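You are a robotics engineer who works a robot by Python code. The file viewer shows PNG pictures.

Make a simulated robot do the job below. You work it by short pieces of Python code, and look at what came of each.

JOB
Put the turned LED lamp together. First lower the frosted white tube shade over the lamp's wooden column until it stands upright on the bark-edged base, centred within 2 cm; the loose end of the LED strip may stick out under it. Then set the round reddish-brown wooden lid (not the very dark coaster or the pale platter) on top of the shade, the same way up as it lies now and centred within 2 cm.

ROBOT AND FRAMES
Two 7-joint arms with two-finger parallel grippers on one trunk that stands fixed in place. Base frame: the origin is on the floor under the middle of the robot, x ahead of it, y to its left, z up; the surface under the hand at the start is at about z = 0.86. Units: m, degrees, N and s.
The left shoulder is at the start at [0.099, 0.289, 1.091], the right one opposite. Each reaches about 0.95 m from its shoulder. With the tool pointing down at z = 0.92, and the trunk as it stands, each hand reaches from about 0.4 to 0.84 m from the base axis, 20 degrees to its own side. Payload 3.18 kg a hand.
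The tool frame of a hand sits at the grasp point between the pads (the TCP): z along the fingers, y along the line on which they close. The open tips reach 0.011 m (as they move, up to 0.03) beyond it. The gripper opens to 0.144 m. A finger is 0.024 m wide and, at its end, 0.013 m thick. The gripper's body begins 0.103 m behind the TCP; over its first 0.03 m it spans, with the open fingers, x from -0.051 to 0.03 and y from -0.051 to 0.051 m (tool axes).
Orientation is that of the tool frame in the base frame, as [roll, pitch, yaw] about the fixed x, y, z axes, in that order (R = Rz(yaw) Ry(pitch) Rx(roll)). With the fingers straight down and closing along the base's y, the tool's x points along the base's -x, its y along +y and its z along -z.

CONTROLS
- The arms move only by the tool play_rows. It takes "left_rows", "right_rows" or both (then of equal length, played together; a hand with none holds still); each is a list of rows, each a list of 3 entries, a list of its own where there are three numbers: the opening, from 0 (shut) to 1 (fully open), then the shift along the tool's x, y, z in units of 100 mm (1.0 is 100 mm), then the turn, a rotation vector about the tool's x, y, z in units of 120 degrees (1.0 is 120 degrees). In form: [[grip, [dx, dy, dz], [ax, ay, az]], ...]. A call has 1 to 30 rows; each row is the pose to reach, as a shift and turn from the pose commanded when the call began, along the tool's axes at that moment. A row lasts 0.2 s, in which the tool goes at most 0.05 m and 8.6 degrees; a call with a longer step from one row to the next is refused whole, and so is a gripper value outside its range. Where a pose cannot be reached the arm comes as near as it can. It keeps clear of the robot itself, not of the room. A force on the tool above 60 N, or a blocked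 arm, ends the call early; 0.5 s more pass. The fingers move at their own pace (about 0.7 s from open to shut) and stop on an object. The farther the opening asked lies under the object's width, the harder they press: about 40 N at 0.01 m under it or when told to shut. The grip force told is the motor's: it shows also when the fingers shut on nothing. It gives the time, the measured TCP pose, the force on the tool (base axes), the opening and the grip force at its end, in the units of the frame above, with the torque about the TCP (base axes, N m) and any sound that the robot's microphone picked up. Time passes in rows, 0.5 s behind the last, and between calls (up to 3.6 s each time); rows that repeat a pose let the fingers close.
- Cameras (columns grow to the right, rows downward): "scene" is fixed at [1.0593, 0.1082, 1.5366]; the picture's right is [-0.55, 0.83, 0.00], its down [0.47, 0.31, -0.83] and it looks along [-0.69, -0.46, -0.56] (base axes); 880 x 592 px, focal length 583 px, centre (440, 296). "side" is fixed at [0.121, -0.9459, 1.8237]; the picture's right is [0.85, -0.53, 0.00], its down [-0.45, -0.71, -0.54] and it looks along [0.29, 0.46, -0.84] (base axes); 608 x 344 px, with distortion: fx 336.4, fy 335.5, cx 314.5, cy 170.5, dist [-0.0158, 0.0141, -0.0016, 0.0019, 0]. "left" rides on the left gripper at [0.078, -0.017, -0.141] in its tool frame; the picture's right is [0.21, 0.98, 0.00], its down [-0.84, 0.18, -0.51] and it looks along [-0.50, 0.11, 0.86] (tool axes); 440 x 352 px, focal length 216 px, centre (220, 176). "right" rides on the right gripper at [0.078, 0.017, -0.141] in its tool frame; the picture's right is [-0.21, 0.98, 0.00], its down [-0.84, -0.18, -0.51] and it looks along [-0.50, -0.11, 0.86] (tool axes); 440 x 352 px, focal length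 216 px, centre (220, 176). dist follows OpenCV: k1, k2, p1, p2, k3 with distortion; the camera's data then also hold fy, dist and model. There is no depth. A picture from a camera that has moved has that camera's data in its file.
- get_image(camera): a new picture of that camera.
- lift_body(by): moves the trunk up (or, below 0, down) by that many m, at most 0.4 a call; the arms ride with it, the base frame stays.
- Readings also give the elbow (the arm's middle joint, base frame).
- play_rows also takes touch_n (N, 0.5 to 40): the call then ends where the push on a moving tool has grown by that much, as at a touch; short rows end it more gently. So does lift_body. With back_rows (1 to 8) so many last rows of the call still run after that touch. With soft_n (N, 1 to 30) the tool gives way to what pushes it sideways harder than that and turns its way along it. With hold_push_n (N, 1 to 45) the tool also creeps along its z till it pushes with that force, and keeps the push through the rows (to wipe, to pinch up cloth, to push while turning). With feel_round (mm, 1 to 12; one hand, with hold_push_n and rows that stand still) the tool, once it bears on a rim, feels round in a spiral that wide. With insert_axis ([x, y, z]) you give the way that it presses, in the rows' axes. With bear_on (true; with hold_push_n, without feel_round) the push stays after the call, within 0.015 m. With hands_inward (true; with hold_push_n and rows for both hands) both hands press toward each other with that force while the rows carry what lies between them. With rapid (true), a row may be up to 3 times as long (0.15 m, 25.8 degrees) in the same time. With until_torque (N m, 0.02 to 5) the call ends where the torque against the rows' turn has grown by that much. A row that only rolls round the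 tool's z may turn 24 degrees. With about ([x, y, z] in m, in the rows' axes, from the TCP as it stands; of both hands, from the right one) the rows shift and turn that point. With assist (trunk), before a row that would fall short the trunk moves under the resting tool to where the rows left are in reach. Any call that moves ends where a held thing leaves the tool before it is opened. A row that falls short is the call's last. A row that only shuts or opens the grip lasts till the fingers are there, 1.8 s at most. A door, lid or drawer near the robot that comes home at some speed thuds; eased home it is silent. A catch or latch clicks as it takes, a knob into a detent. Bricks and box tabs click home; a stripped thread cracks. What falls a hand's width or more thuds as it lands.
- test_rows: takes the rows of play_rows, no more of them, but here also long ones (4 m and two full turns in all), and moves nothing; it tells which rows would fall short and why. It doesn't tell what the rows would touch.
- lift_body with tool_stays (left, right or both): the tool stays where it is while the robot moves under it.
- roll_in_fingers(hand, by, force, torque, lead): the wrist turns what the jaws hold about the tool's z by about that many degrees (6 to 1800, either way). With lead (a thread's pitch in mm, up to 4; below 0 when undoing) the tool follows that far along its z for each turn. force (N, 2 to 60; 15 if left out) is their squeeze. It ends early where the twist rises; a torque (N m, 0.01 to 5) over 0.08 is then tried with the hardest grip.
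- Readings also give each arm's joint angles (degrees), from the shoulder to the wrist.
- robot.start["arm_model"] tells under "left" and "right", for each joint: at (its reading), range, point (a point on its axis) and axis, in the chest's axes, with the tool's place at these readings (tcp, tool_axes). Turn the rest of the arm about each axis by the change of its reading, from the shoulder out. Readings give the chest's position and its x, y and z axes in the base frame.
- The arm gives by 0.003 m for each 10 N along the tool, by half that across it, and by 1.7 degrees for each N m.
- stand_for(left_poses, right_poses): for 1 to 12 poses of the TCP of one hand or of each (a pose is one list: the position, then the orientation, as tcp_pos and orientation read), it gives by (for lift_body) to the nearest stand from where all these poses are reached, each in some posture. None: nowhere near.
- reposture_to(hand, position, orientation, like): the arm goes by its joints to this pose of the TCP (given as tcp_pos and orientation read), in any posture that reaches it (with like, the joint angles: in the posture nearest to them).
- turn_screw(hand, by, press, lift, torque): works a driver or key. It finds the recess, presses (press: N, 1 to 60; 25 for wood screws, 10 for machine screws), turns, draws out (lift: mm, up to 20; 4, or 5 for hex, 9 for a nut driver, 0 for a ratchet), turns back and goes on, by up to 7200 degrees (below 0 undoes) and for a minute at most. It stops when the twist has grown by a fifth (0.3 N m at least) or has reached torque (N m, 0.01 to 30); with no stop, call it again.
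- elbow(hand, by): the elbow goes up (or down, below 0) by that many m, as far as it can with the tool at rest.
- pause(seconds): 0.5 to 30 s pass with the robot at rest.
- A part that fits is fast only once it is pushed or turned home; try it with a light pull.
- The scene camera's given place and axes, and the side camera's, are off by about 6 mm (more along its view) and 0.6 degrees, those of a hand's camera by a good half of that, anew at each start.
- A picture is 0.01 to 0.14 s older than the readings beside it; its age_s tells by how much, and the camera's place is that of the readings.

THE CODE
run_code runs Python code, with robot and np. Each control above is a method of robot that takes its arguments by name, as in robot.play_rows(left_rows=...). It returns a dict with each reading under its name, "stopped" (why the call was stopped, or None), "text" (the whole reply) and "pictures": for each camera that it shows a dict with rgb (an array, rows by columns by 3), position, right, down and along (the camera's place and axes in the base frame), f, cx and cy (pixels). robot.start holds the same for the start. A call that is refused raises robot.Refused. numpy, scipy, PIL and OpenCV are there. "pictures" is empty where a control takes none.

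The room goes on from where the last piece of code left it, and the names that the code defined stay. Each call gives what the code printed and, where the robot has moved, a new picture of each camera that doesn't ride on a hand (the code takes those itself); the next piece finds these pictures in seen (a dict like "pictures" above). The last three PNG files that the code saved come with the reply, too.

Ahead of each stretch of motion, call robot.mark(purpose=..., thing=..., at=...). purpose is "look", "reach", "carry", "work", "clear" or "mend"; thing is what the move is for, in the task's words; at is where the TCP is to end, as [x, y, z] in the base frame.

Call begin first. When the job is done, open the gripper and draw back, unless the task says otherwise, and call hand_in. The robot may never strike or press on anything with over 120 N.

Request:
begin()

```text
The code runs in /workdir/runs/start0.
time: 0.0
left_tcp_pos: [0.3416, -0.0143, 1.1828]
left_orientation: [-179.9, -0.1, -179.9]
left_wrist_force: [0.0, 0.5, 0.1]
left_torque: [0.02, 0.0, 0.01]
left_gripper_width: 0.1442
left_grasp_force: 0.1
left_joint angles: [144.3, 7.6, -73.9, 95.2, -93.5, 129.9, -127.8]
left_elbow: [0.3731, 0.3072, 1.3377]
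right_tcp_pos: [0.4107, -0.4962, 1.2558]
right_orientation: [-180.0, 0.0, 179.8]
right_wrist_force: [0.3, -0.9, -0.1]
right_torque: [0.05, -0.03, -0.04]
right_gripper_width: 0.1434
right_grasp_force: 0.3
right_joint angles: [16.3, 133.1, 24.6, 84.8, -107.4, 150.9, 131.2]
right_elbow: [0.1173, -0.547, 1.3505]
trunk travel left (down, up): [-0.175, 0.194]
chest position: [0.0796, -0.0003, 1.0973]
chest axes: [[0.9713, 0.0002, -0.2378], [-0.0002, 1.0, 0.0], [0.2378, 0.0001, 0.9713]]
at 0 s; pictures: scene, side
```

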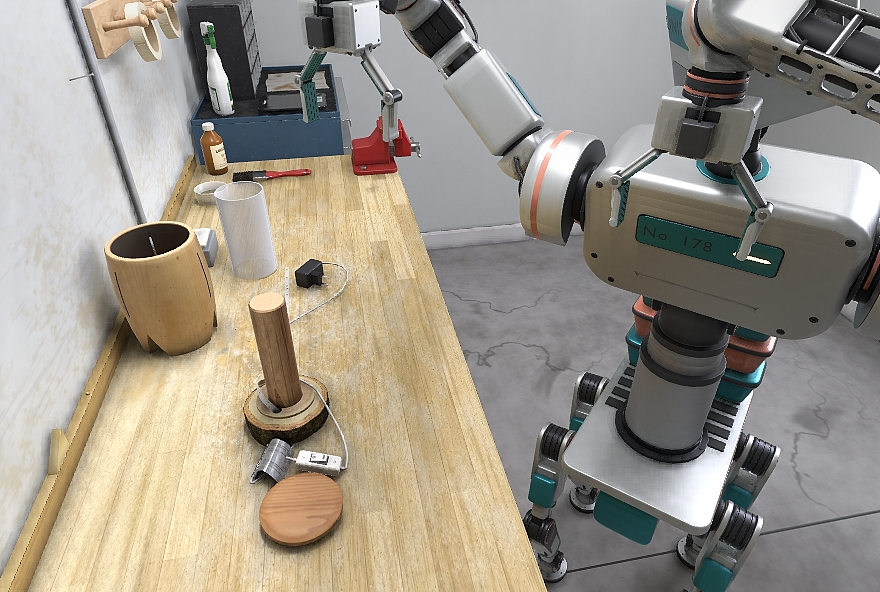

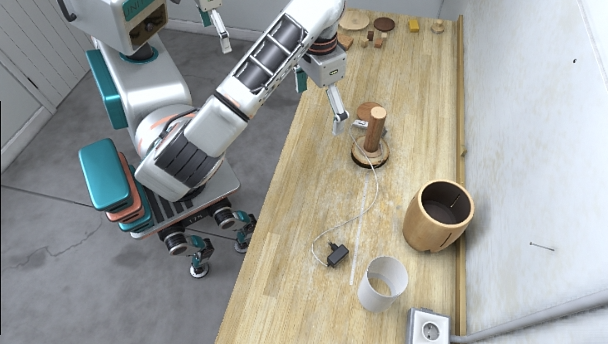

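```python
import numpy as np, cv2, os
from PIL import Image
print(robot.start.keys())
print({k:(v if k not in('pictures',) else None) for k,v in robot.start.items()})
P={}
for c in ['scene','side','left','right']:
    r=robot.get_image(camera=c)
    p=r['pictures'][c]
    P[c]=p
    print(c,{k:v for k,v in p.items() if k!='rgb'})
    Image.fromarray(p['rgb']).save(f'{c}0.png')
print(os.getcwd())
```

```text
dict_keys(['stopped', 'text', 'time', 'left_tcp_pos', 'left_orientation', 'left_wrist_force', 'left_torque', 'left_gripper_width', 'left_grasp_force', 'left_joint angles', 'left_elbow', 'right_tcp_pos', 'right_orientation', 'right_wrist_force', 'right_torque', 'right_gripper_width', 'right_grasp_force', 'right_joint angles', 'right_elbow', 'trunk travel left (down, up)', 'chest position', 'chest axes', 'pictures', 'arm_model'])
{'stopped': None, 'text': 'time: 0.0\nleft_tcp_pos: [0.3416, -0.0143, 1.1828]\nleft_orientation: [-179.9, -0.1, -179.9]\nleft_wrist_force: [0.0, 0.5, 0.1]\nleft_torque: [0.02, 0.0, 0.01]\nleft_gripper_width: 0.1442\nleft_grasp_force: 0.1\nleft_joint angles: [144.3, 7.6, -73.9, 95.2, -93.5, 129.9, -127.8]\nleft_elbow: [0.3731, 0.3072, 1.3377]\nright_tcp_pos: [0.4107, -0.4962, 1.2558]\nright_orientation: [-180.0, 0.0, 179.8]\nright_wrist_force: [0.3, -0.9, -0.1]\nright_torque: [0.05, -0.03, -0.04]\nright_gripper_width: 0.1434\nright_grasp_force: 0.3\nright_joint angles: [16.3, 133.1, 24.6, 84.8, -107.4, 150.9, 131.2]\nright_elbow: [0.1173, -0.547, 1.3505]\ntrunk travel left (down, up): [-0.175, 0.194]\nchest position: [0.0796, -0.0003, 1.0973]\nchest axes: [[0.9713, 0.0002, -0.2378], [-0.0002, 1.0, 0.0], [0.2378, 0.0001, 0.9713]]', 'time': 0.0, 'left_tcp_pos': [0.3416, -0.0143, 1.1828], 'left_orientation': [-179.9, -0.1, -179.9], 'left_wrist_force':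 [0.0, 0.5, 0.1], 'left_torque': [0.02, 0.0, 0.01], 'left_gripper_width': 0.1442, 'left_grasp_force': 0.1, 'left_joint angles': [144.3, 7.6, -73.9, 95.2, -93.5, 129.9, -127.8], 'left_elbow': [0.3731, 0.3072, 1.3377], 'right_tcp_pos': [0.4107, -0.4962, 1.2558], 'right_orientation': [-180.0, 0.0, 179.8], 'right_wrist_force': [0.3, -0.9, -0.1], 'right_torque': [0.05, -0.03, -0.04], 'right_gripper_width': 0.1434, 'right_grasp_force': 0.3, 'right_joint angles': [16.3, 133.1, 24.6, 84.8, -107.4, 150.9, 131.2], 'right_elbow': [0.1173, -0.547, 1.3505], 'trunk travel left (down, up)': [-0.175, 0.194], 'chest position': [0.0796, -0.0003, 1.0973], 'chest axes': [[0.9713, 0.0002, -0.2378], [-0.0002, 1.0, 0.0], [0.2378, 0.0001, 0.9713]], 'pictures': None, 'arm_model': {'left': {'at': [144.35, 7.56, -73.89, 95.21, -93.47, 129.95, -127.8], 'range': [[-66.0, 170.0], [-23.0, 147.0], [-147.0, 147.0], [2.0, 144.0], [-164.0, 164.0], [-164.0, 164.0], [-172.0, 172.0]], 'point': [[0.02, 0.2156, 0.0], [0.02, 0.2886, 0.0], [0.0831, 0.3029, 0.088], [0.2256, 0.3066, 0.3015], [0.2213, 0.2048, 0.3478], [0.1747, -0.0146, 0.3912], [0.1877, -0.0148, 0.3378]], 'axis': [[0.0, -1.0, 0.0], [-0.8125, 0.0, 0.5829], [-0.5779, -0.1315, -0.8055], [0.8019, -0.2751, -0.5304], [0.2037, 0.9604, -0.1902], [0.5453, 0.5332, 0.6467], [-0.2368, 0.0018, 0.9716]], 'slides': [False, False, False, False, False, False, False], 'tcp': [0.2342, -0.0151, 0.1474], 'tool_axes': [[-0.9716, -0.0024, -0.2368], [-0.0019, 1.0, -0.0023], [0.2368, -0.0018, -0.9716]]}, 'right': {'at': [16.34, 133.12, 24.6, 84.77, -107.4, 150.92, 131.21], 'range': [[-66.0, 170.0], [-23.0, 147.0], [-147.0, 147.0], [2.0, 144.0], [-164.0, 164.0], [-164.0, 164.0], [-172.0, 172.0]], 'point': [[0.02, -0.2156, 0.0], [0.02, -0.2886, 0.0], [-0.001, -0.3683, 0.0716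], [-0.0254, -0.5454, 0.2558], [0.0488, -0.5456, 0.3398], [0.2238, -0.4961, 0.478], [0.2369, -0.4961, 0.4246]], 'axis': [[0.0, -1.0, 0.0], [-0.9596, 0.0, -0.2814], [-0.1923, -0.73, 0.6559], [-0.5862, 0.6214, 0.5198], [0.7662, 0.2167, 0.605], [0.7526, 0.5696, -0.3304], [0.2381, 0.0002, -0.9713]], 'slides': [False, False, False, False, False, False, False], 'tcp': [0.2836, -0.4961, 0.2342], 'tool_axes': [[-0.9713, 0.0014, -0.2381], [0.0014, 1.0, 0.0005], [0.2381, 0.0002, -0.9713]]}}}
scene {'position': array([1.0593, 0.1082, 1.5366]), 'right': array([-0.5541,  0.8325,  0.    ]), 'down': array([ 0.4669,  0.3108, -0.8279]), 'along': array([-0.6892, -0.4588, -0.5608]), 'f': 583.3, 'cx': 440.0, 'cy': 296.0, 'age_s': 0.056}
side {'position': array([ 0.121 , -0.9459,  1.8237]), 'right': array([ 0.8481, -0.5298,  0.    ]), 'down': array([-0.4451, -0.7126, -0.5423]), 'along': array([ 0.2873,  0.46  , -0.8402]), 'f': 336.4, 'cx': 314.5, 'cy': 170.5, 'fy': 335.5, 'dist': array([-0.0158,  0.0141, -0.0016,  0.0019,  0.    ]), 'model': 'radial', 'age_s': 0.076}
left {'position': array([ 0.2657, -0.0323,  1.3253]), 'right': array([-2.107e-01,  9.775e-01, -9.000e-04]), 'down': array([0.8425, 0.182 , 0.507 ]), 'along': array([ 0.4958,  0.106 , -0.8619]), 'f': 215.5, 'cx': 220.0, 'cy': 176.0, 'age_s': 0.032}
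right {'position': array([ 0.3323, -0.4782,  1.3965]), 'right': array([2.087e-01, 9.780e-01, 1.000e-04]), 'down': array([ 0.8425, -0.1799,  0.5078]), 'along': array([ 0.4966, -0.1059, -0.8614]), 'f': 215.5, 'cx': 220.0, 'cy': 176.0, 'age_s': 0.046}
/workdir/runs/start0
at 0 s; pictures: side0.png, left0.png, right0.png
```

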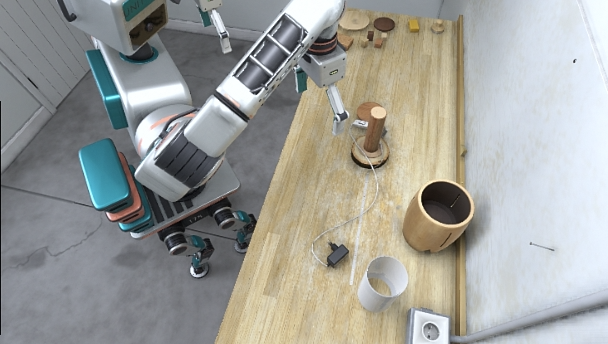

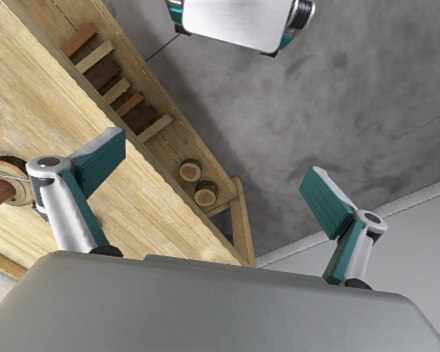

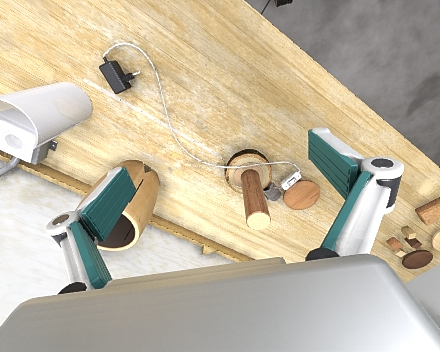

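```python
def crop(p,x0,y0,x1,y1,s,name,grid=20):
    im=p['rgb'][y0:y1,x0:x1]
    big=cv2.resize(im,None,fx=s,fy=s,interpolation=cv2.INTER_CUBIC)
    big=big.copy()
    if grid:
        for x in range((x0//grid+1)*grid,x1,grid):
            X=int((x-x0+0.5)*s); cv2.line(big,(X,0),(X,8),(255,0,0),1); cv2.putText(big,str(x),(X-12,20),0,0.4,(255,0,0),1)
        for y in range((y0//grid+1)*grid,y1,grid):
            Y=int((y-y0+0.5)*s); cv2.line(big,(0,Y),(8,Y),(255,0,0),1); cv2.putText(big,str(y),(10,Y+4),0,0.4,(255,0,0),1)
    Image.fromarray(big).save(name)
crop(P['scene'],220,270,380,560,4,'c1.png')
crop(P['scene'],180,160,360,330,6,'c2.png')
crop(P['side'],300,80,440,330,5,'c3.png')
```

```text
at 0 s; pictures: c1.png, c2.png, c3.png
```

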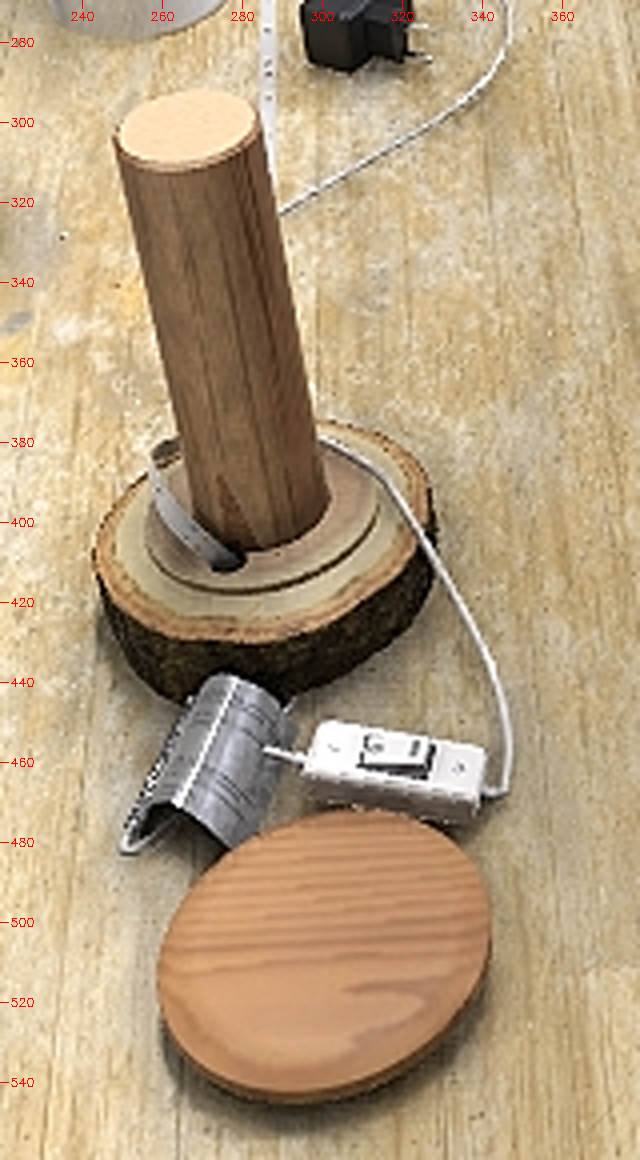

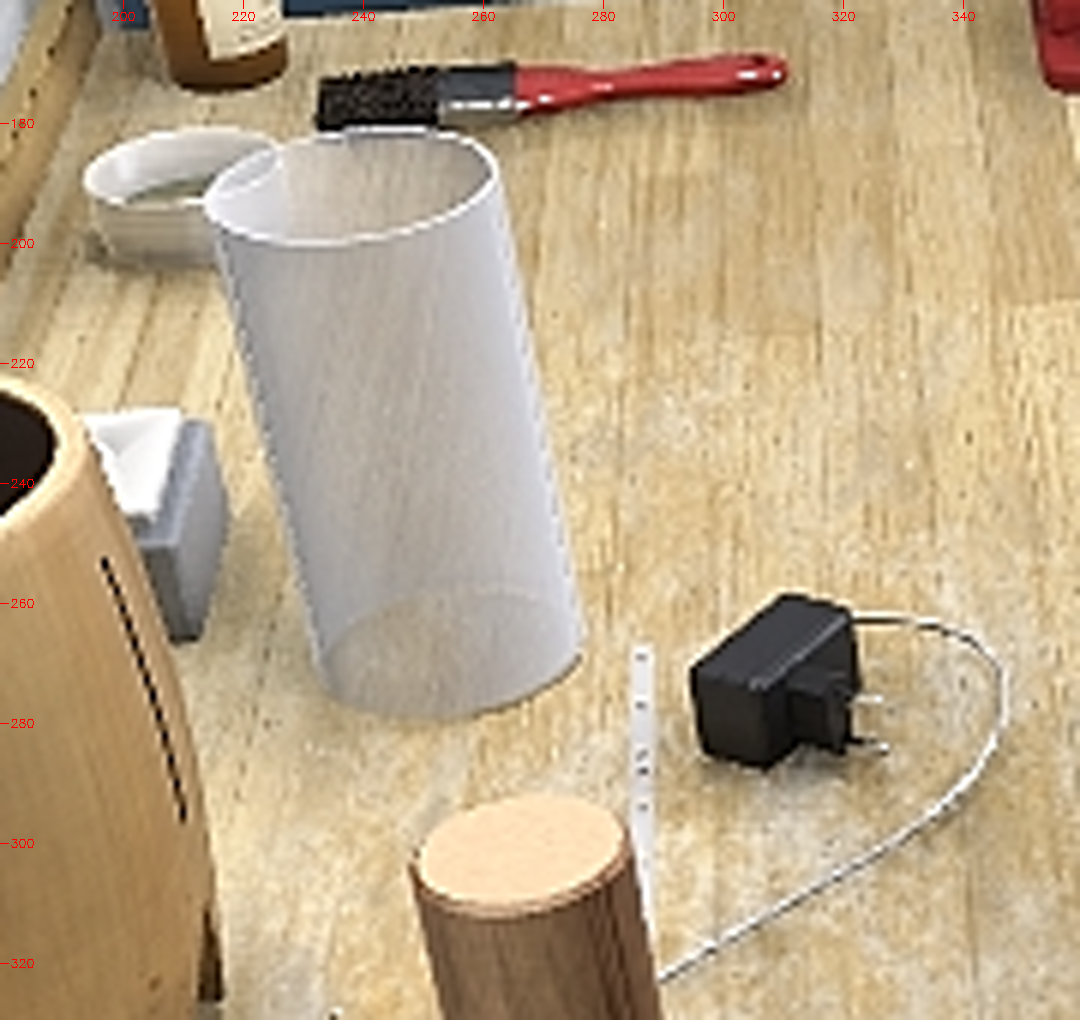

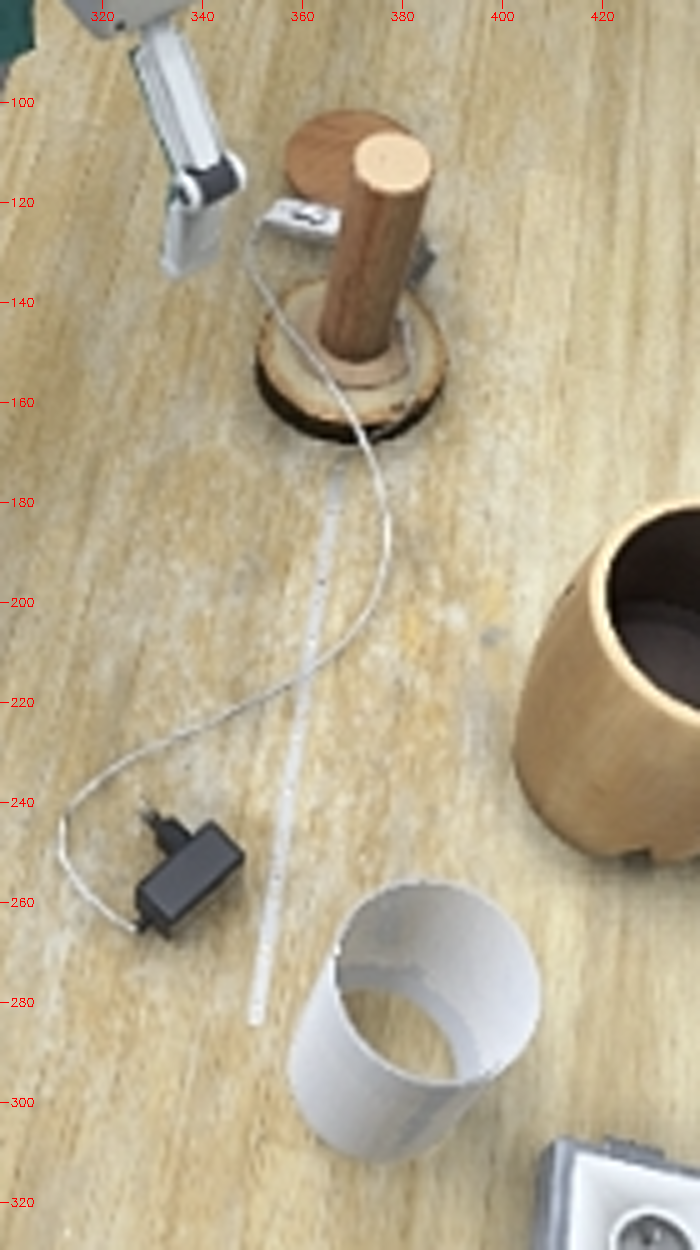

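```python
def ray(p,u,v):
    if 'dist' in p:
        K=np.array([[p['f'],0,p['cx']],[0,p.get('fy',p['f']),p['cy']],[0,0,1]])
        x,y=cv2.undistortPoints(np.array([[[u,v]]],float),K,np.array(p['dist']))[0,0]
    else:
        x=(u-p['cx'])/p['f']; y=(v-p['cy'])/p['f']
    d=np.array(p['along'])+x*np.array(p['right'])+y*np.array(p['down'])
    return np.array(p['position']),d/np.linalg.norm(d)
def onz(p,u,v,z):
    o,d=ray(p,u,v); return o+d*(z-o[2])/d[2]
def proj(p,X):
    X=np.atleast_2d(X)-p['position']
    c=np.stack([X@p['right'],X@p['down'],X@p['along']],1)
    if 'dist' in p:
        K=np.array([[p['f'],0,p['cx']],[0,p.get('fy',p['f']),p['cy']],[0,0,1]])
        return cv2.projectPoints(c,np.zeros(3),np.zeros(3),K,np.array(p['dist']))[0][:,0]
    return np.stack([p['cx']+p['f']*c[:,0]/c[:,2],p['cy']+p['f']*c[:,1]/c[:,2]],1)
def tri(obs):
    A=np.zeros((3,3));b=np.zeros(3);R=[]
    for p,u,v in obs:
        o,d=ray(p,u,v);M=np.eye(3)-np.outer(d,d);A+=M;b+=M@o;R.append((M,o))
    X=np.linalg.solve(A,b)
    return X.round(4),[round(float(np.linalg.norm(M@(X-o))),4) for M,o in R]
crop(P['right'],200,130,340,250,8,'c1.png',10)
crop(P['right'],0,50,170,260,5,'c2.png',10)
crop(P['side'],320,0,460,70,8,'c3.png',10)
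print('col top',tri([(P['scene'],266.3,301.8),(P['side'],378,112),(P['right'],258,219)]))
print('shade top',tri([(P['scene'],238.3,190.5),(P['side'],387,276)]))
print('shade bot',tri([(P['scene'],254,268),(P['side'],375.5,295)]))
print('lid',tri([(P['scene'],300.5,507),(P['side'],370.5,113),(P['right'],302,194)]))
```

```text
col top (array([ 0.6386, -0.4635,  1.0748]), [0.0012, 0.0077, 0.0071])
shade top (array([ 0.3702, -0.8503,  1.0482]), [0.0047, 0.0047])
shade bot (array([ 0.3709, -0.8519,  0.8629]), [0.0052, 0.0052])
lid (array([ 0.7584, -0.3156,  0.8674]), [0.0007, 0.0069, 0.0067])
at 0 s; pictures: c1.png, c2.png, c3.png
```

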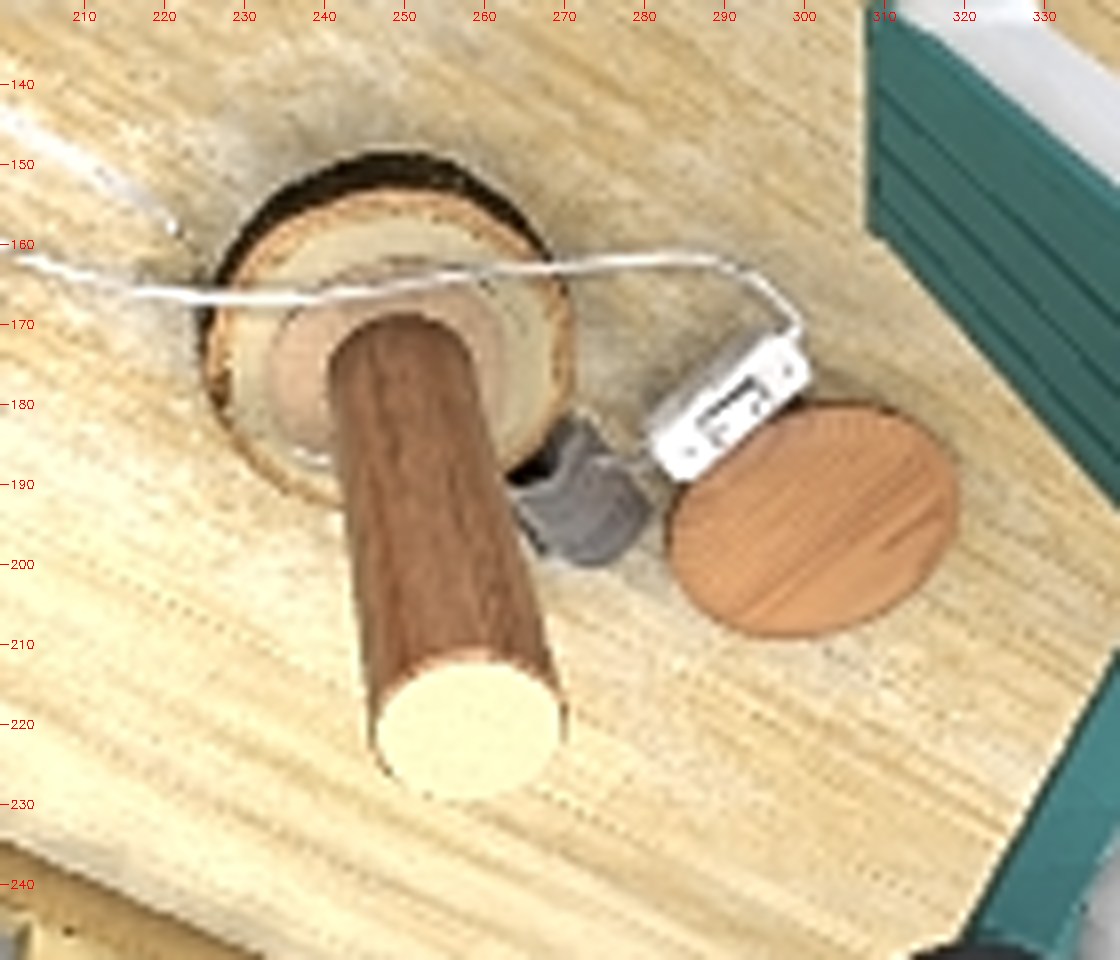

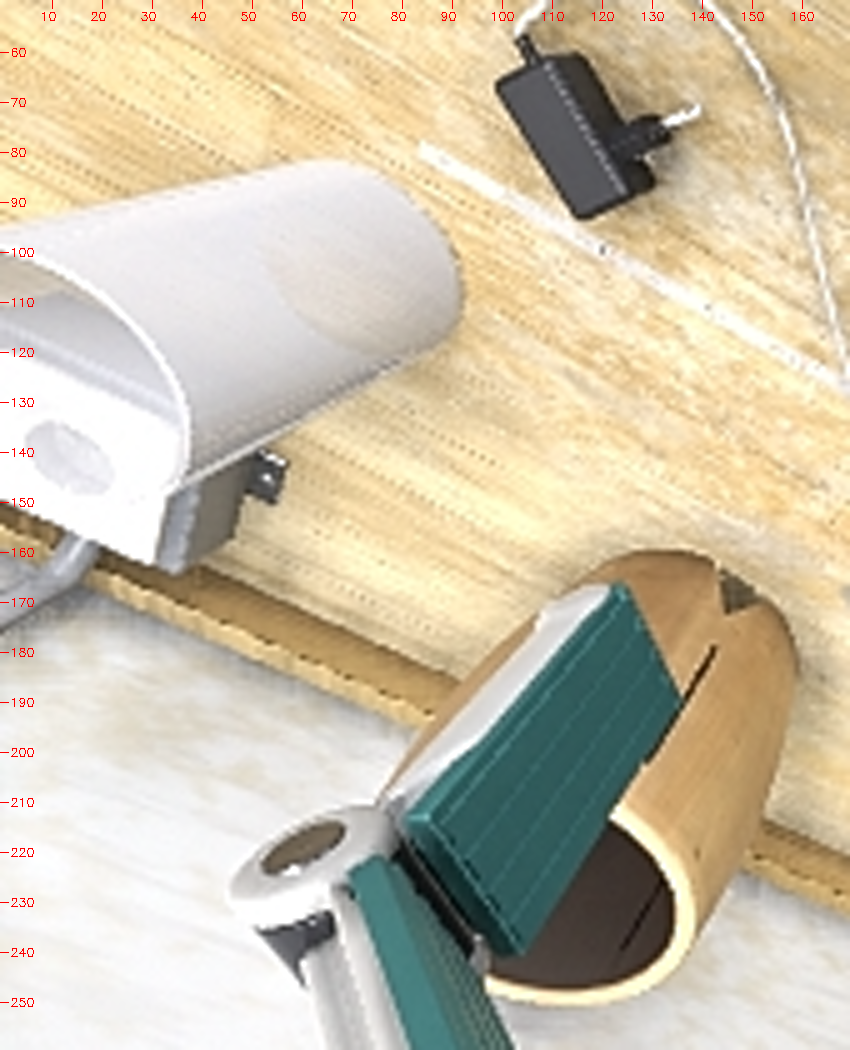

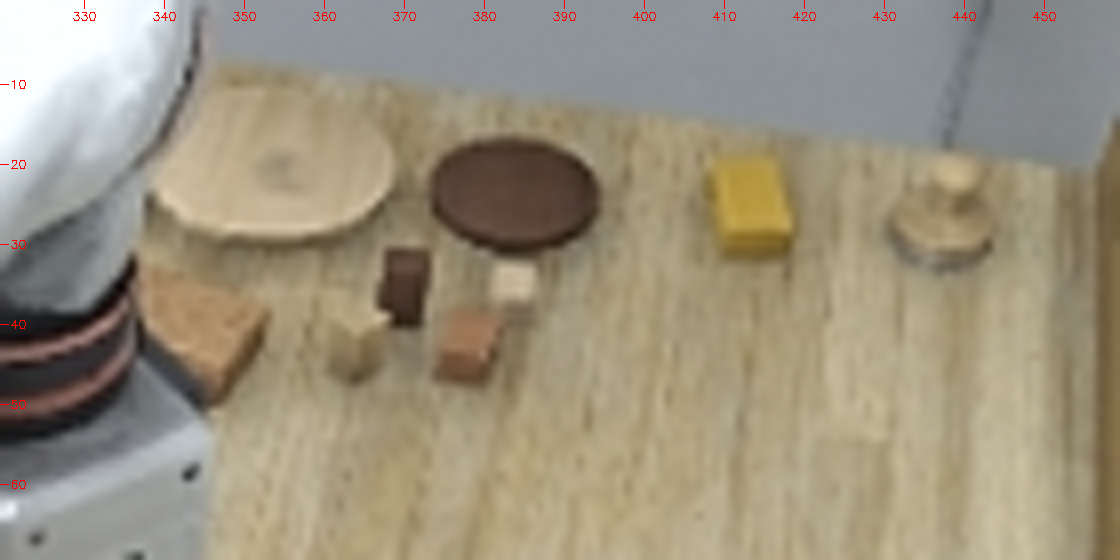

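```python
from scipy.optimize import least_squares
from scipy.spatial.transform import Rotation as Rot
def circ(c,r,n=180):
    t=np.linspace(0,2*np.pi,n,endpoint=False)
    return np.stack([c[0]+r*np.cos(t),c[1]+r*np.sin(t),np.full(n,c[2])],1)
def cp(pts,x0,y0,s): return np.array([[x0+x/s-0.5,y0+y/s-0.5] for x,y in pts])
# hand-read rim points
E={}
E['coltop']={'scene':cp([(114,142),(125,112),(160,94),(200,89),(240,97),(261,120),(245,148),(205,167),(165,172),(130,163)],220,270,4),
 'side':cp([(353,162),(365,139),(393,130),(420,140),(432,165),(420,188),(392,195),(365,185)],300,80,5),
 'right':cp([(372,735),(395,685),(440,660),(490,655),(540,675),(568,720),(550,770),(500,797),(450,800),(395,778)],200,130,8)}
E['shadetop']={'scene':cp([(206,205),(230,172),(280,148),(350,132),(420,129),(470,140),(498,170),(480,200),(420,228),(340,244),(270,243),(225,228)],180,160,6),
 'side':cp([(335,965),(345,920),(380,889),(425,880),(480,895),(520,935),(540,995),(530,1045),(495,1078),(450,1085),(400,1070),(355,1025)],300,80,5),
 'right':cp([(20,260),(80,282),(135,325),(172,380),(190,440),(185,478)],0,50,5)}
E['shadebot']={'scene':cp([(316,665),(335,697),(380,713),(430,716),(500,703),(555,678),(583,640),(560,603),(500,587),(430,592),(360,620)],180,160,6),
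 'side':cp([(289,1065),(297,1110),(330,1148),(380,1163),(420,1152)],300,80,5),
 'right':cp([(330,160),(380,172),(425,210),(455,255),(463,295),(445,332)],0,50,5)}
E['lid']={'scene':cp([(157,975),(175,905),(225,853),(290,820),(360,810),(430,825),(475,865),(492,925),(478,985),(430,1045),(360,1083),(290,1094),(220,1078),(172,1035)],220,270,4),
 'side':cp([(286,160),(300,130),(345,111),(385,115),(298,188),(325,202)],300,80,5),
 'right':cp([(668,535),(685,485),(800,405),(850,400),(910,418),(950,460),(960,505),(940,560),(880,615),(800,637),(730,623),(685,585)],200,130,8)}
E['boss']={'scene':cp([(148,535),(165,568),(205,586),(250,589),(300,578),(350,550),(376,510),(370,480)],220,270,4)}
pts={'stripend':{'scene':(286.5,266.7),'side':(350.6,284.3),'right':(83.7,79.3)}}
def camadj(p,d):
    q=dict(p);R=Rot.from_rotvec(d[3:]).as_matrix()
    q['position']=np.array(p['position'])+d[:3]
    for k in('right','down','along'): q[k]=R@np.array(p[k])
    return q
def cres(p,uv,c,r):
    # pixel distance to the projected circle
    C=proj(p,circ(c,r,720)); out=[]
    cen=C.mean(0)
    for q in uv:
        i=np.argmin(((C-q)**2).sum(1)); t=C[(i+1)%720]-C[i-1]; n=np.array([t[1],-t[0]]);n/=np.linalg.norm(n)
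        if n@(C[i]-cen)<0:n=-n
        out.append(n@(q-C[i]))
    return np.array(out)
def unpack(x):
    cams={c:camadj(P[c],x[6*i:6*i+6]) for i,c in enumerate(['scene','side','right'])}
    y=x[18:]
    G={'coltop':(y[0:3],y[3]),'shadetop':(y[4:7],y[7]),'shadebot':(np.r_[y[4:6],y[8]],y[7]),'lid':(y[9:12],y[12]),'boss':(np.r_[y[0:2],y[13]],y[14])}
    return cams,G,y[15:18]
def res(x):
    cams,G,se=unpack(x);r=[]
    for k in E:
        for c in E[k]: r+=list(cres(cams[c],E[k][c],*G[k])/0.5)
    for c,uv in pts['stripend'].items(): r+=list((proj(cams[c],se)[0]-uv)/0.5)
    r+=[(se[2]-G['shadebot'][0][2]-0.001)/0.001]
    for i,(sp,sr) in enumerate([(0.005,0.4),(0.005,0.4),(0.002,0.2)]):
        r+=list(x[6*i:6*i+3]/sp)+list(x[6*i+3:6*i+6]/np.radians(sr))
    return np.array(r)
x0=np.r_[np.zeros(18),0.638,-0.463,1.075,0.024,0.37,-0.85,1.048,0.047,0.86,0.758,-0.316,0.875,0.055,0.9,0.043,0.33,-0.79,0.86]
S=least_squares(res,x0,x_scale=0.01)
cams,G,se=unpack(S.x)
print(np.sqrt((S.fun**2).mean()));print(S.x[:18].reshape(3,6).round(4))
for k in G: print(k,G[k][0].round(4),round(G[k][1],4))
print(se)
print(np.sqrt(np.diag(np.linalg.inv(S.jac.T@S.jac)))[18:].round(4))
```

```text
0.8065424860437705
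[[ 0.0014 -0.0014 -0.0028  0.0027 -0.0012  0.0064]
 [-0.0022 -0.0029 -0.0038 -0.0006  0.0014  0.0016]
 [ 0.0001  0.0007  0.0011  0.0013 -0.0101 -0.0009]]
coltop [ 0.6446 -0.4641  1.0714] 0.0249
shadetop [ 0.3724 -0.8543  1.0402] 0.0473
shadebot [ 0.3724 -0.8543  0.8541] 0.0473
lid [ 0.7627 -0.3157  0.8683] 0.0547
boss [ 0.6446 -0.4641  0.8905] 0.0433
[ 0.33076228 -0.79743266  0.85518708]
[0.0024 0.0021 0.0026 0.0002 0.0023 0.0029 0.0031 0.0003 0.0039 0.0027
 0.0024 0.0034 0.0003 0.0034 0.0005 0.0024 0.0029 0.0039]
at 0 s; pictures: none, as the robot has not moved
```

```python
def overlay(p,curves,x0,y0,x1,y1,s,name):
    im=cv2.resize(p['rgb'][y0:y1,x0:x1],None,fx=s,fy=s,interpolation=cv2.INTER_CUBIC).copy()
    for C in curves:
        for u,v in proj(p,C):
            cv2.circle(im,(int(round((u-x0+0.5)*s)),int(round((v-y0+0.5)*s))),1,(0,0,255),-1)
    Image.fromarray(im).save(name)
cur=[circ(*G[k],60) for k in G]
overlay(cams['scene'],cur,220,360,380,560,6,'c1.png')
crop(P['right'],60,110,420,300,3,'c2.png',20)
crop(P['side'],340,120,400,180,16,'c3.png',10)
zt=0.856
for uv in [(0,590),(110,340),(195,158)]: print('scene rail/wall',onz(cams['scene'],*uv,zt+0.03).round(3))
for uv in [(463,20),(466,200),(466,330)]: print('side rail/wall',onz(cams['side'],*uv,zt+0.03).round(3))
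for uv in [(398,172),(470,380),(545,590)]: print('scene edge',onz(cams['scene'],*uv,zt).round(3))
print('pot top',tri([(cams['scene'],150,241),(cams['side'],446,202)]))
print('socket',tri([(cams['scene'],209,228),(cams['side'],412,309)]))
```

```text
scene rail/wall [ 1.042 -0.506  0.886]
scene rail/wall [ 0.715 -0.832  0.886]
scene rail/wall [ 0.073 -1.451  0.886]
side rail/wall [ 1.459 -0.096  0.886]
side rail/wall [ 0.779 -0.782  0.886]
side rail/wall [ 0.506 -1.05   0.886]
scene edge [-0.242 -0.924  0.856]
scene edge [ 0.417 -0.265  0.856]
scene edge [0.679 0.001 0.856]
pot top (array([ 0.6135, -0.7888,  1.0526]), [0.0001, 0.0001])
socket (array([ 0.4047, -0.94  ,  0.9426]), [0.0002, 0.0002])
at 0 s; pictures: c1.png, c2.png, c3.png
```

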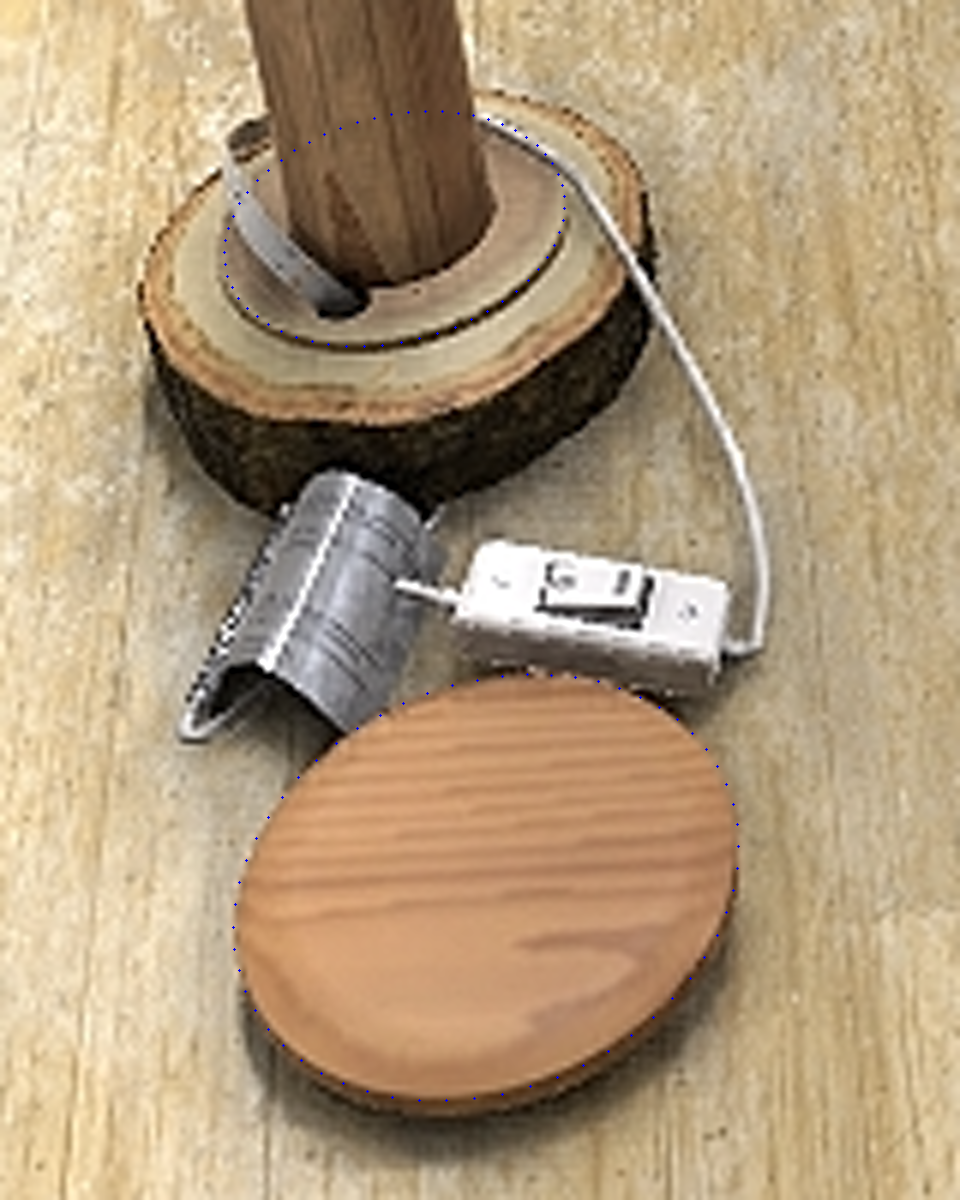

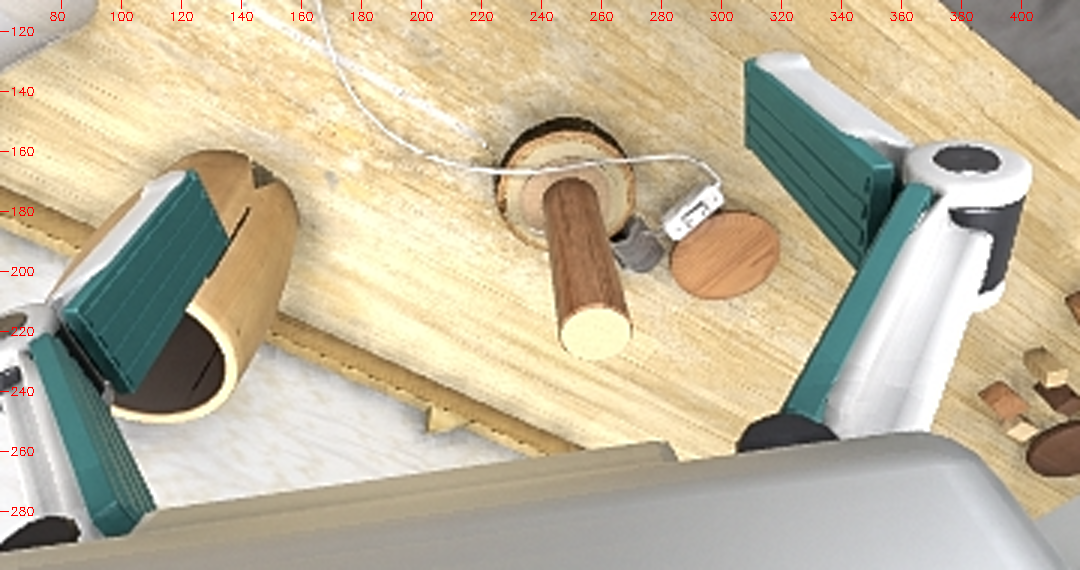

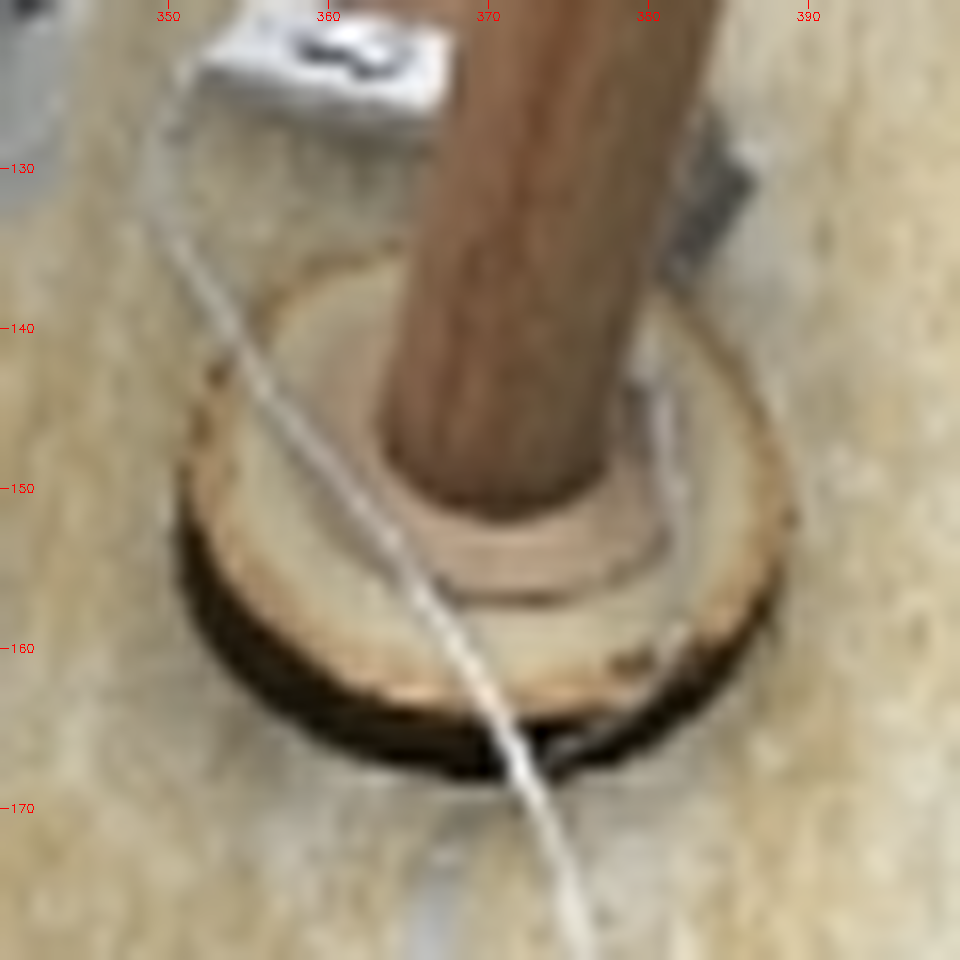

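```python
cs=cp([(758,648),(766,580),(755,510),(738,455),(700,390),(660,315),(620,245),(575,180),(530,140),(485,118)],220,360,6)
cr=cp([(795,335),(775,290),(720,263),(660,259),(560,266),(470,274),(400,286),(310,298),(230,299),(140,292),(70,275),(10,258)],200,130,8)
cd=cp([(205,70),(165,120),(150,200),(200,290),(260,390),(340,480),(410,580),(470,670),(520,770),(560,860),(585,950)],340,120,16)
def dens(c,n=40): return np.concatenate([np.linspace(c[i],c[i+1],n) for i in range(len(c)-1)])
def match(pa,ca,pb,cb):
    D=dens(cb)
    for q in ca:
        best=min(((tri([(pa,*q),(pb,*d)])) for d in D[::2]),key=lambda t:t[1][0])
        X=best[0];print(X,best[1],'r',np.linalg.norm(X[:2]-G['boss'][0][:2]).round(3))
match(cams['scene'],cs,cams['right'],cr)
print()
match(cams['side'],cd,cams['right'],cr)
# finger corners in hand cam
def Rof(o): return Rot.from_euler('xyz',o,degrees=True).as_matrix()
st=robot.start
R0=Rof(st['right_orientation']);t0=np.array(st['right_tcp_pos'])
for sx in(-1,1):
  for sy in(-1,1):
    X=t0+R0@np.array([sx*0.012,sy*0.0717,0.011]);print(sx,sy,proj(P['right'],X).round(1),proj(cams['right'],X).round(1))
crop(P['right'],90,150,160,220,12,'c1.png',10)
crop(P['right'],290,110,360,180,12,'c2.png',10)
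```

```text
[ 0.6698 -0.3219  0.8463] [0.0, 0.0] r 0.144
[ 0.6615 -0.325   0.8609] [0.0, 0.0] r 0.14
[ 0.6597 -0.3276  0.8825] [0.0, 0.0] r 0.137
[ 0.64   -0.3526  0.8683] [0.0001, 0.0001] r 0.112
[ 0.6324 -0.3717  0.8734] [0.0002, 0.0002] r 0.093
[ 0.6249 -0.3907  0.8828] [0.0, 0.0] r 0.076
[ 0.6179 -0.4104  0.891 ] [0.0002, 0.0002] r 0.06
[ 0.6117 -0.4309  0.8981] [0.0001, 0.0001] r 0.047
[ 0.6095 -0.4487  0.9013] [0.0, 0.0] r 0.038
[ 0.6094 -0.4654  0.9003] [0.0, 0.0] r 0.035

[ 0.6753 -0.3203  0.8564] [0.0001, 0.0001] r 0.147
[ 0.6545 -0.3325  0.8638] [0.0001, 0.0001] r 0.132
[ 0.6209 -0.37    0.8956] [0.0001, 0.0001] r 0.097
[ 0.6052 -0.408   0.9149] [0.0, 0.0] r 0.069
[ 0.577  -0.4614  0.9589] [0.0, 0.0] r 0.068
[ 0.595  -0.4703  0.9256] [0.0, 0.0] r 0.05
[ 0.5949 -0.4956  0.9204] [0.0, 0.0] r 0.059
[ 0.5999 -0.5127  0.905 ] [0.0, 0.0] r 0.066
[ 0.5984 -0.5338  0.8961] [0.0, 0.0] r 0.084
[ 0.5978 -0.5508  0.8845] [0.0, 0.0] r 0.098
[ 0.5921 -0.5683  0.8783] [0.0, 0.0] r 0.117
-1 -1 [[139.6 193.6]] [[138.7 191. ]]
-1 1 [[310.5 162.9]] [[308.5 160.1]]
1 -1 [[128.  169.6]] [[126.9 167.1]]
1 1 [[310.6 134.4]] [[308.6 131.6]]
at 0 s; pictures: c1.png, c2.png
```

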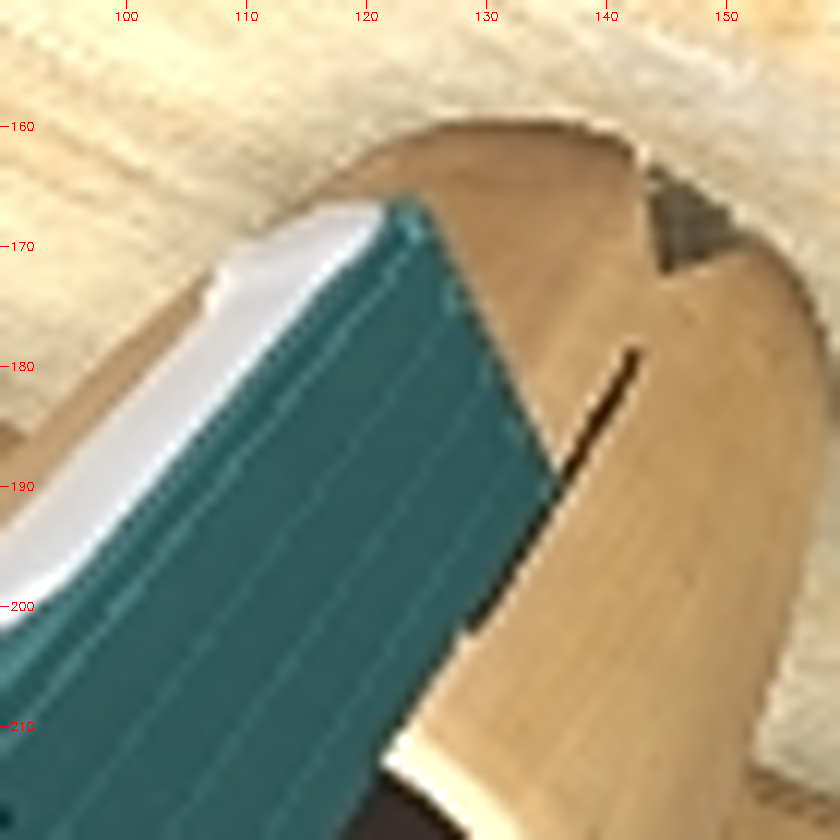

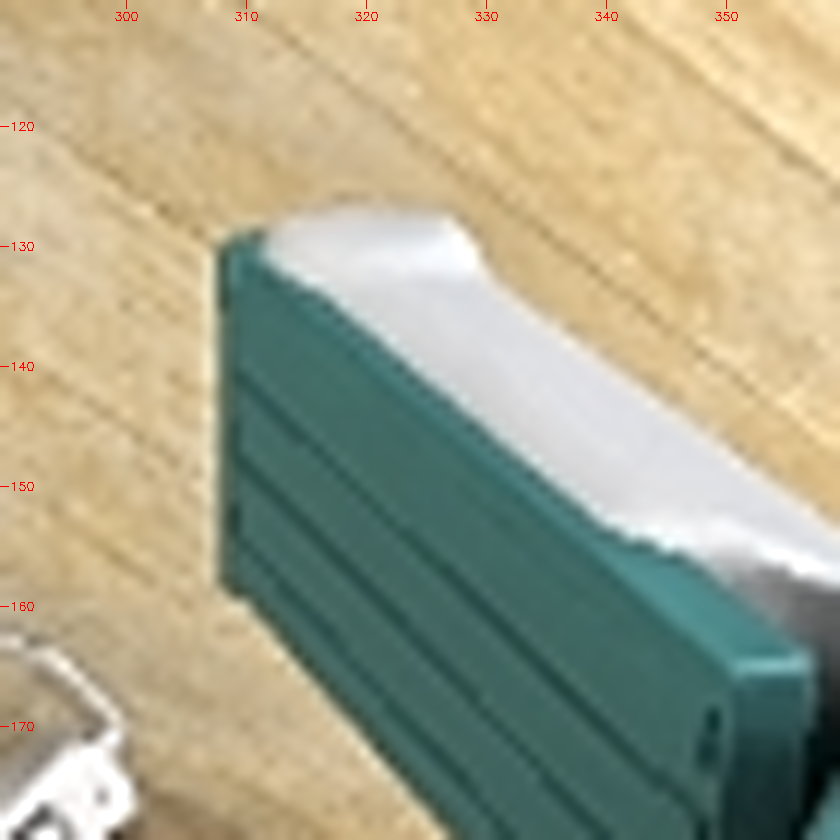

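```python
# continuous pixel convention: add 0.5 to index coordinates by shifting the centre
def fix(p):
    q=dict(p); 
    if 'fixed' not in q: q['cx']=p['cx']-0.5;q['cy']=p['cy']-0.5;q['fixed']=1
    return q
for c in P: P[c]=fix(P[c])
FC=[((1,-1),(125.2,166.3)),((-1,-1),(136.3,190.2)),((1,1),(307.6,130.2)),((-1,1),(307.6,158.6))]
def res2(x):
    r=list(res(x[:-2])); cams,G,se=unpack(x[:-2])
    for (sx,sy),uv in FC:
        X=t0+R0@np.array([sx*x[-2],sy*0.0717,x[-1]]); r+=list((proj(cams['right'],X)[0]-uv)/0.5)
    r+=[(x[-2]-0.012)/0.0005,(x[-1]-0.011)/0.0007]
    return np.array(r)
S=least_squares(res2,np.r_[S.x[:36],0.012,0.011],x_scale=0.01)
cams,G,se=unpack(S.x[:-2])
print(np.sqrt((S.fun**2).mean()));print(S.x[:18].reshape(3,6).round(4),S.x[-2:],S.fun[-10:].round(1))
for k in G: print(k,G[k][0].round(4),round(G[k][1],4))
def onplane(p,u,v,n,c):
    o,d=ray(p,u,v);n=np.array(n);return o+d*(c-n@o)/(n@d)
for uv in [(100,57),(130,40),(85,0),(140,222),(95,75)]: print('wall',uv,onplane(cams['scene'],*uv,[1,-1,0],1.56).round(3))
for uv in [(155,60),(178,35)]: print('tape',uv,onplane(cams['scene'],*uv,[1,-1,0],1.45).round(3))
for n,uv,z in [('sw',(296,461),.87),('sw',(339,467),.87),('sw',(341,456),.87),('tape',(250,482),.857),('tape',(278,481),.857),('tape',(264,470),.88)]: print(n,onz(cams['scene'],*uv,z).round(3))
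# pad length
o,d=ray(cams['right'],350.5,165); o=R0.T@(o-t0); d=R0.T@d; print('pad top',o+d*(0.0717-o[1])/d[1])
def Ryaw(y): return Rof([180,0,y])
def rows_to(pos,R,poses):
    return [[float(g),list(map(float,R.T@(np.array(p)-pos)/0.1)),list(map(float,np.degrees(Rot.from_matrix(R.T@Q).as_rotvec())/120))] for g,p,Q in poses]
for y1,y2 in [(180,180),(150,180),(135,160)]:
    poses=[(1,[0.372,-0.854,1.12],Ryaw(y1)),(1,[0.372,-0.854,1.02],Ryaw(y1)),(1,[0.45,-0.72,1.25],Ryaw(y1)),(1,[0.645,-0.464,1.27],Ryaw(y2)),(1,[0.645,-0.464,1.05],Ryaw(y2)),(1,[0.645,-0.464,1.14],Ryaw(y2)),(1,[0.763,-0.316,1.1],Ryaw(210)),(1,[0.763,-0.316,0.875],Ryaw(210))]
    print(y1,y2,robot.test_rows(right_rows=rows_to(t0,R0,poses))['text'])
```

```text
0.7728929234396614
[[ 0.0022 -0.0013 -0.0026  0.0023 -0.0015  0.0068]
 [-0.0014 -0.0017 -0.0038  0.0013  0.0009  0.0022]
 [ 0.0014  0.0013  0.0004  0.0014 -0.009  -0.0017]] [0.01183182 0.01092706] [-0.6 -0.   0.8 -0.3 -0.   0.2  0.   0.2 -0.3 -0.1]
coltop [ 0.6461 -0.4629  1.0715] 0.0249
shadetop [ 0.3739 -0.8529  1.0399] 0.0472
shadebot [ 0.3739 -0.8529  0.8538] 0.0472
lid [ 0.7642 -0.3145  0.869 ] 0.0546
boss [ 0.6461 -0.4629  0.8908] 0.0432
wall (100, 57) [ 0.426 -1.134  1.273]
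wall (130, 40) [ 0.261 -1.299  1.262]
wall (85, 0) [ 0.416 -1.144  1.373]
wall (140, 222) [ 0.475 -1.085  0.944]
wall (95, 75) [ 0.467 -1.093  1.253]
tape (155, 60) [ 0.306 -1.144  1.245]
tape (178, 35) [ 0.104 -1.346  1.244]
sw [ 0.716 -0.373  0.87 ]
sw [ 0.689 -0.315  0.87 ]
sw [ 0.673 -0.326  0.87 ]
tape [ 0.772 -0.409  0.857]
tape [ 0.748 -0.378  0.857]
tape [ 0.757 -0.391  0.88 ]
pad top [ 0.01497392  0.0717     -0.04842165]
180 180 right hand would fall short: row 4, 5, 7, 8 (row 4: joint 2, 6 at its end (1 is at the shoulder); short by 0.116 m and 0.0 degrees; another posture of the arm reaches the last pose; with assist the robot looks for a place from which the rows are in reach)
150 180 right hand would fall short: row 4, 5, 7, 8 (row 4: joint 2, 6 at its end (1 is at the shoulder); short by 0.116 m and 11.0 degrees; another posture of the arm reaches the last pose; with assist the robot looks for a place from which the rows are in reach)
135 160 right hand would fall short: row 4, 5, 7, 8 (row 4: joint 2, 6 at its end (1 is at the shoulder); short by 0.116 m and 9.0 degrees; another posture of the arm reaches the last pose; with assist the robot looks for a place from which the rows are in reach)
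at 0 s; pictures: scene, side
```

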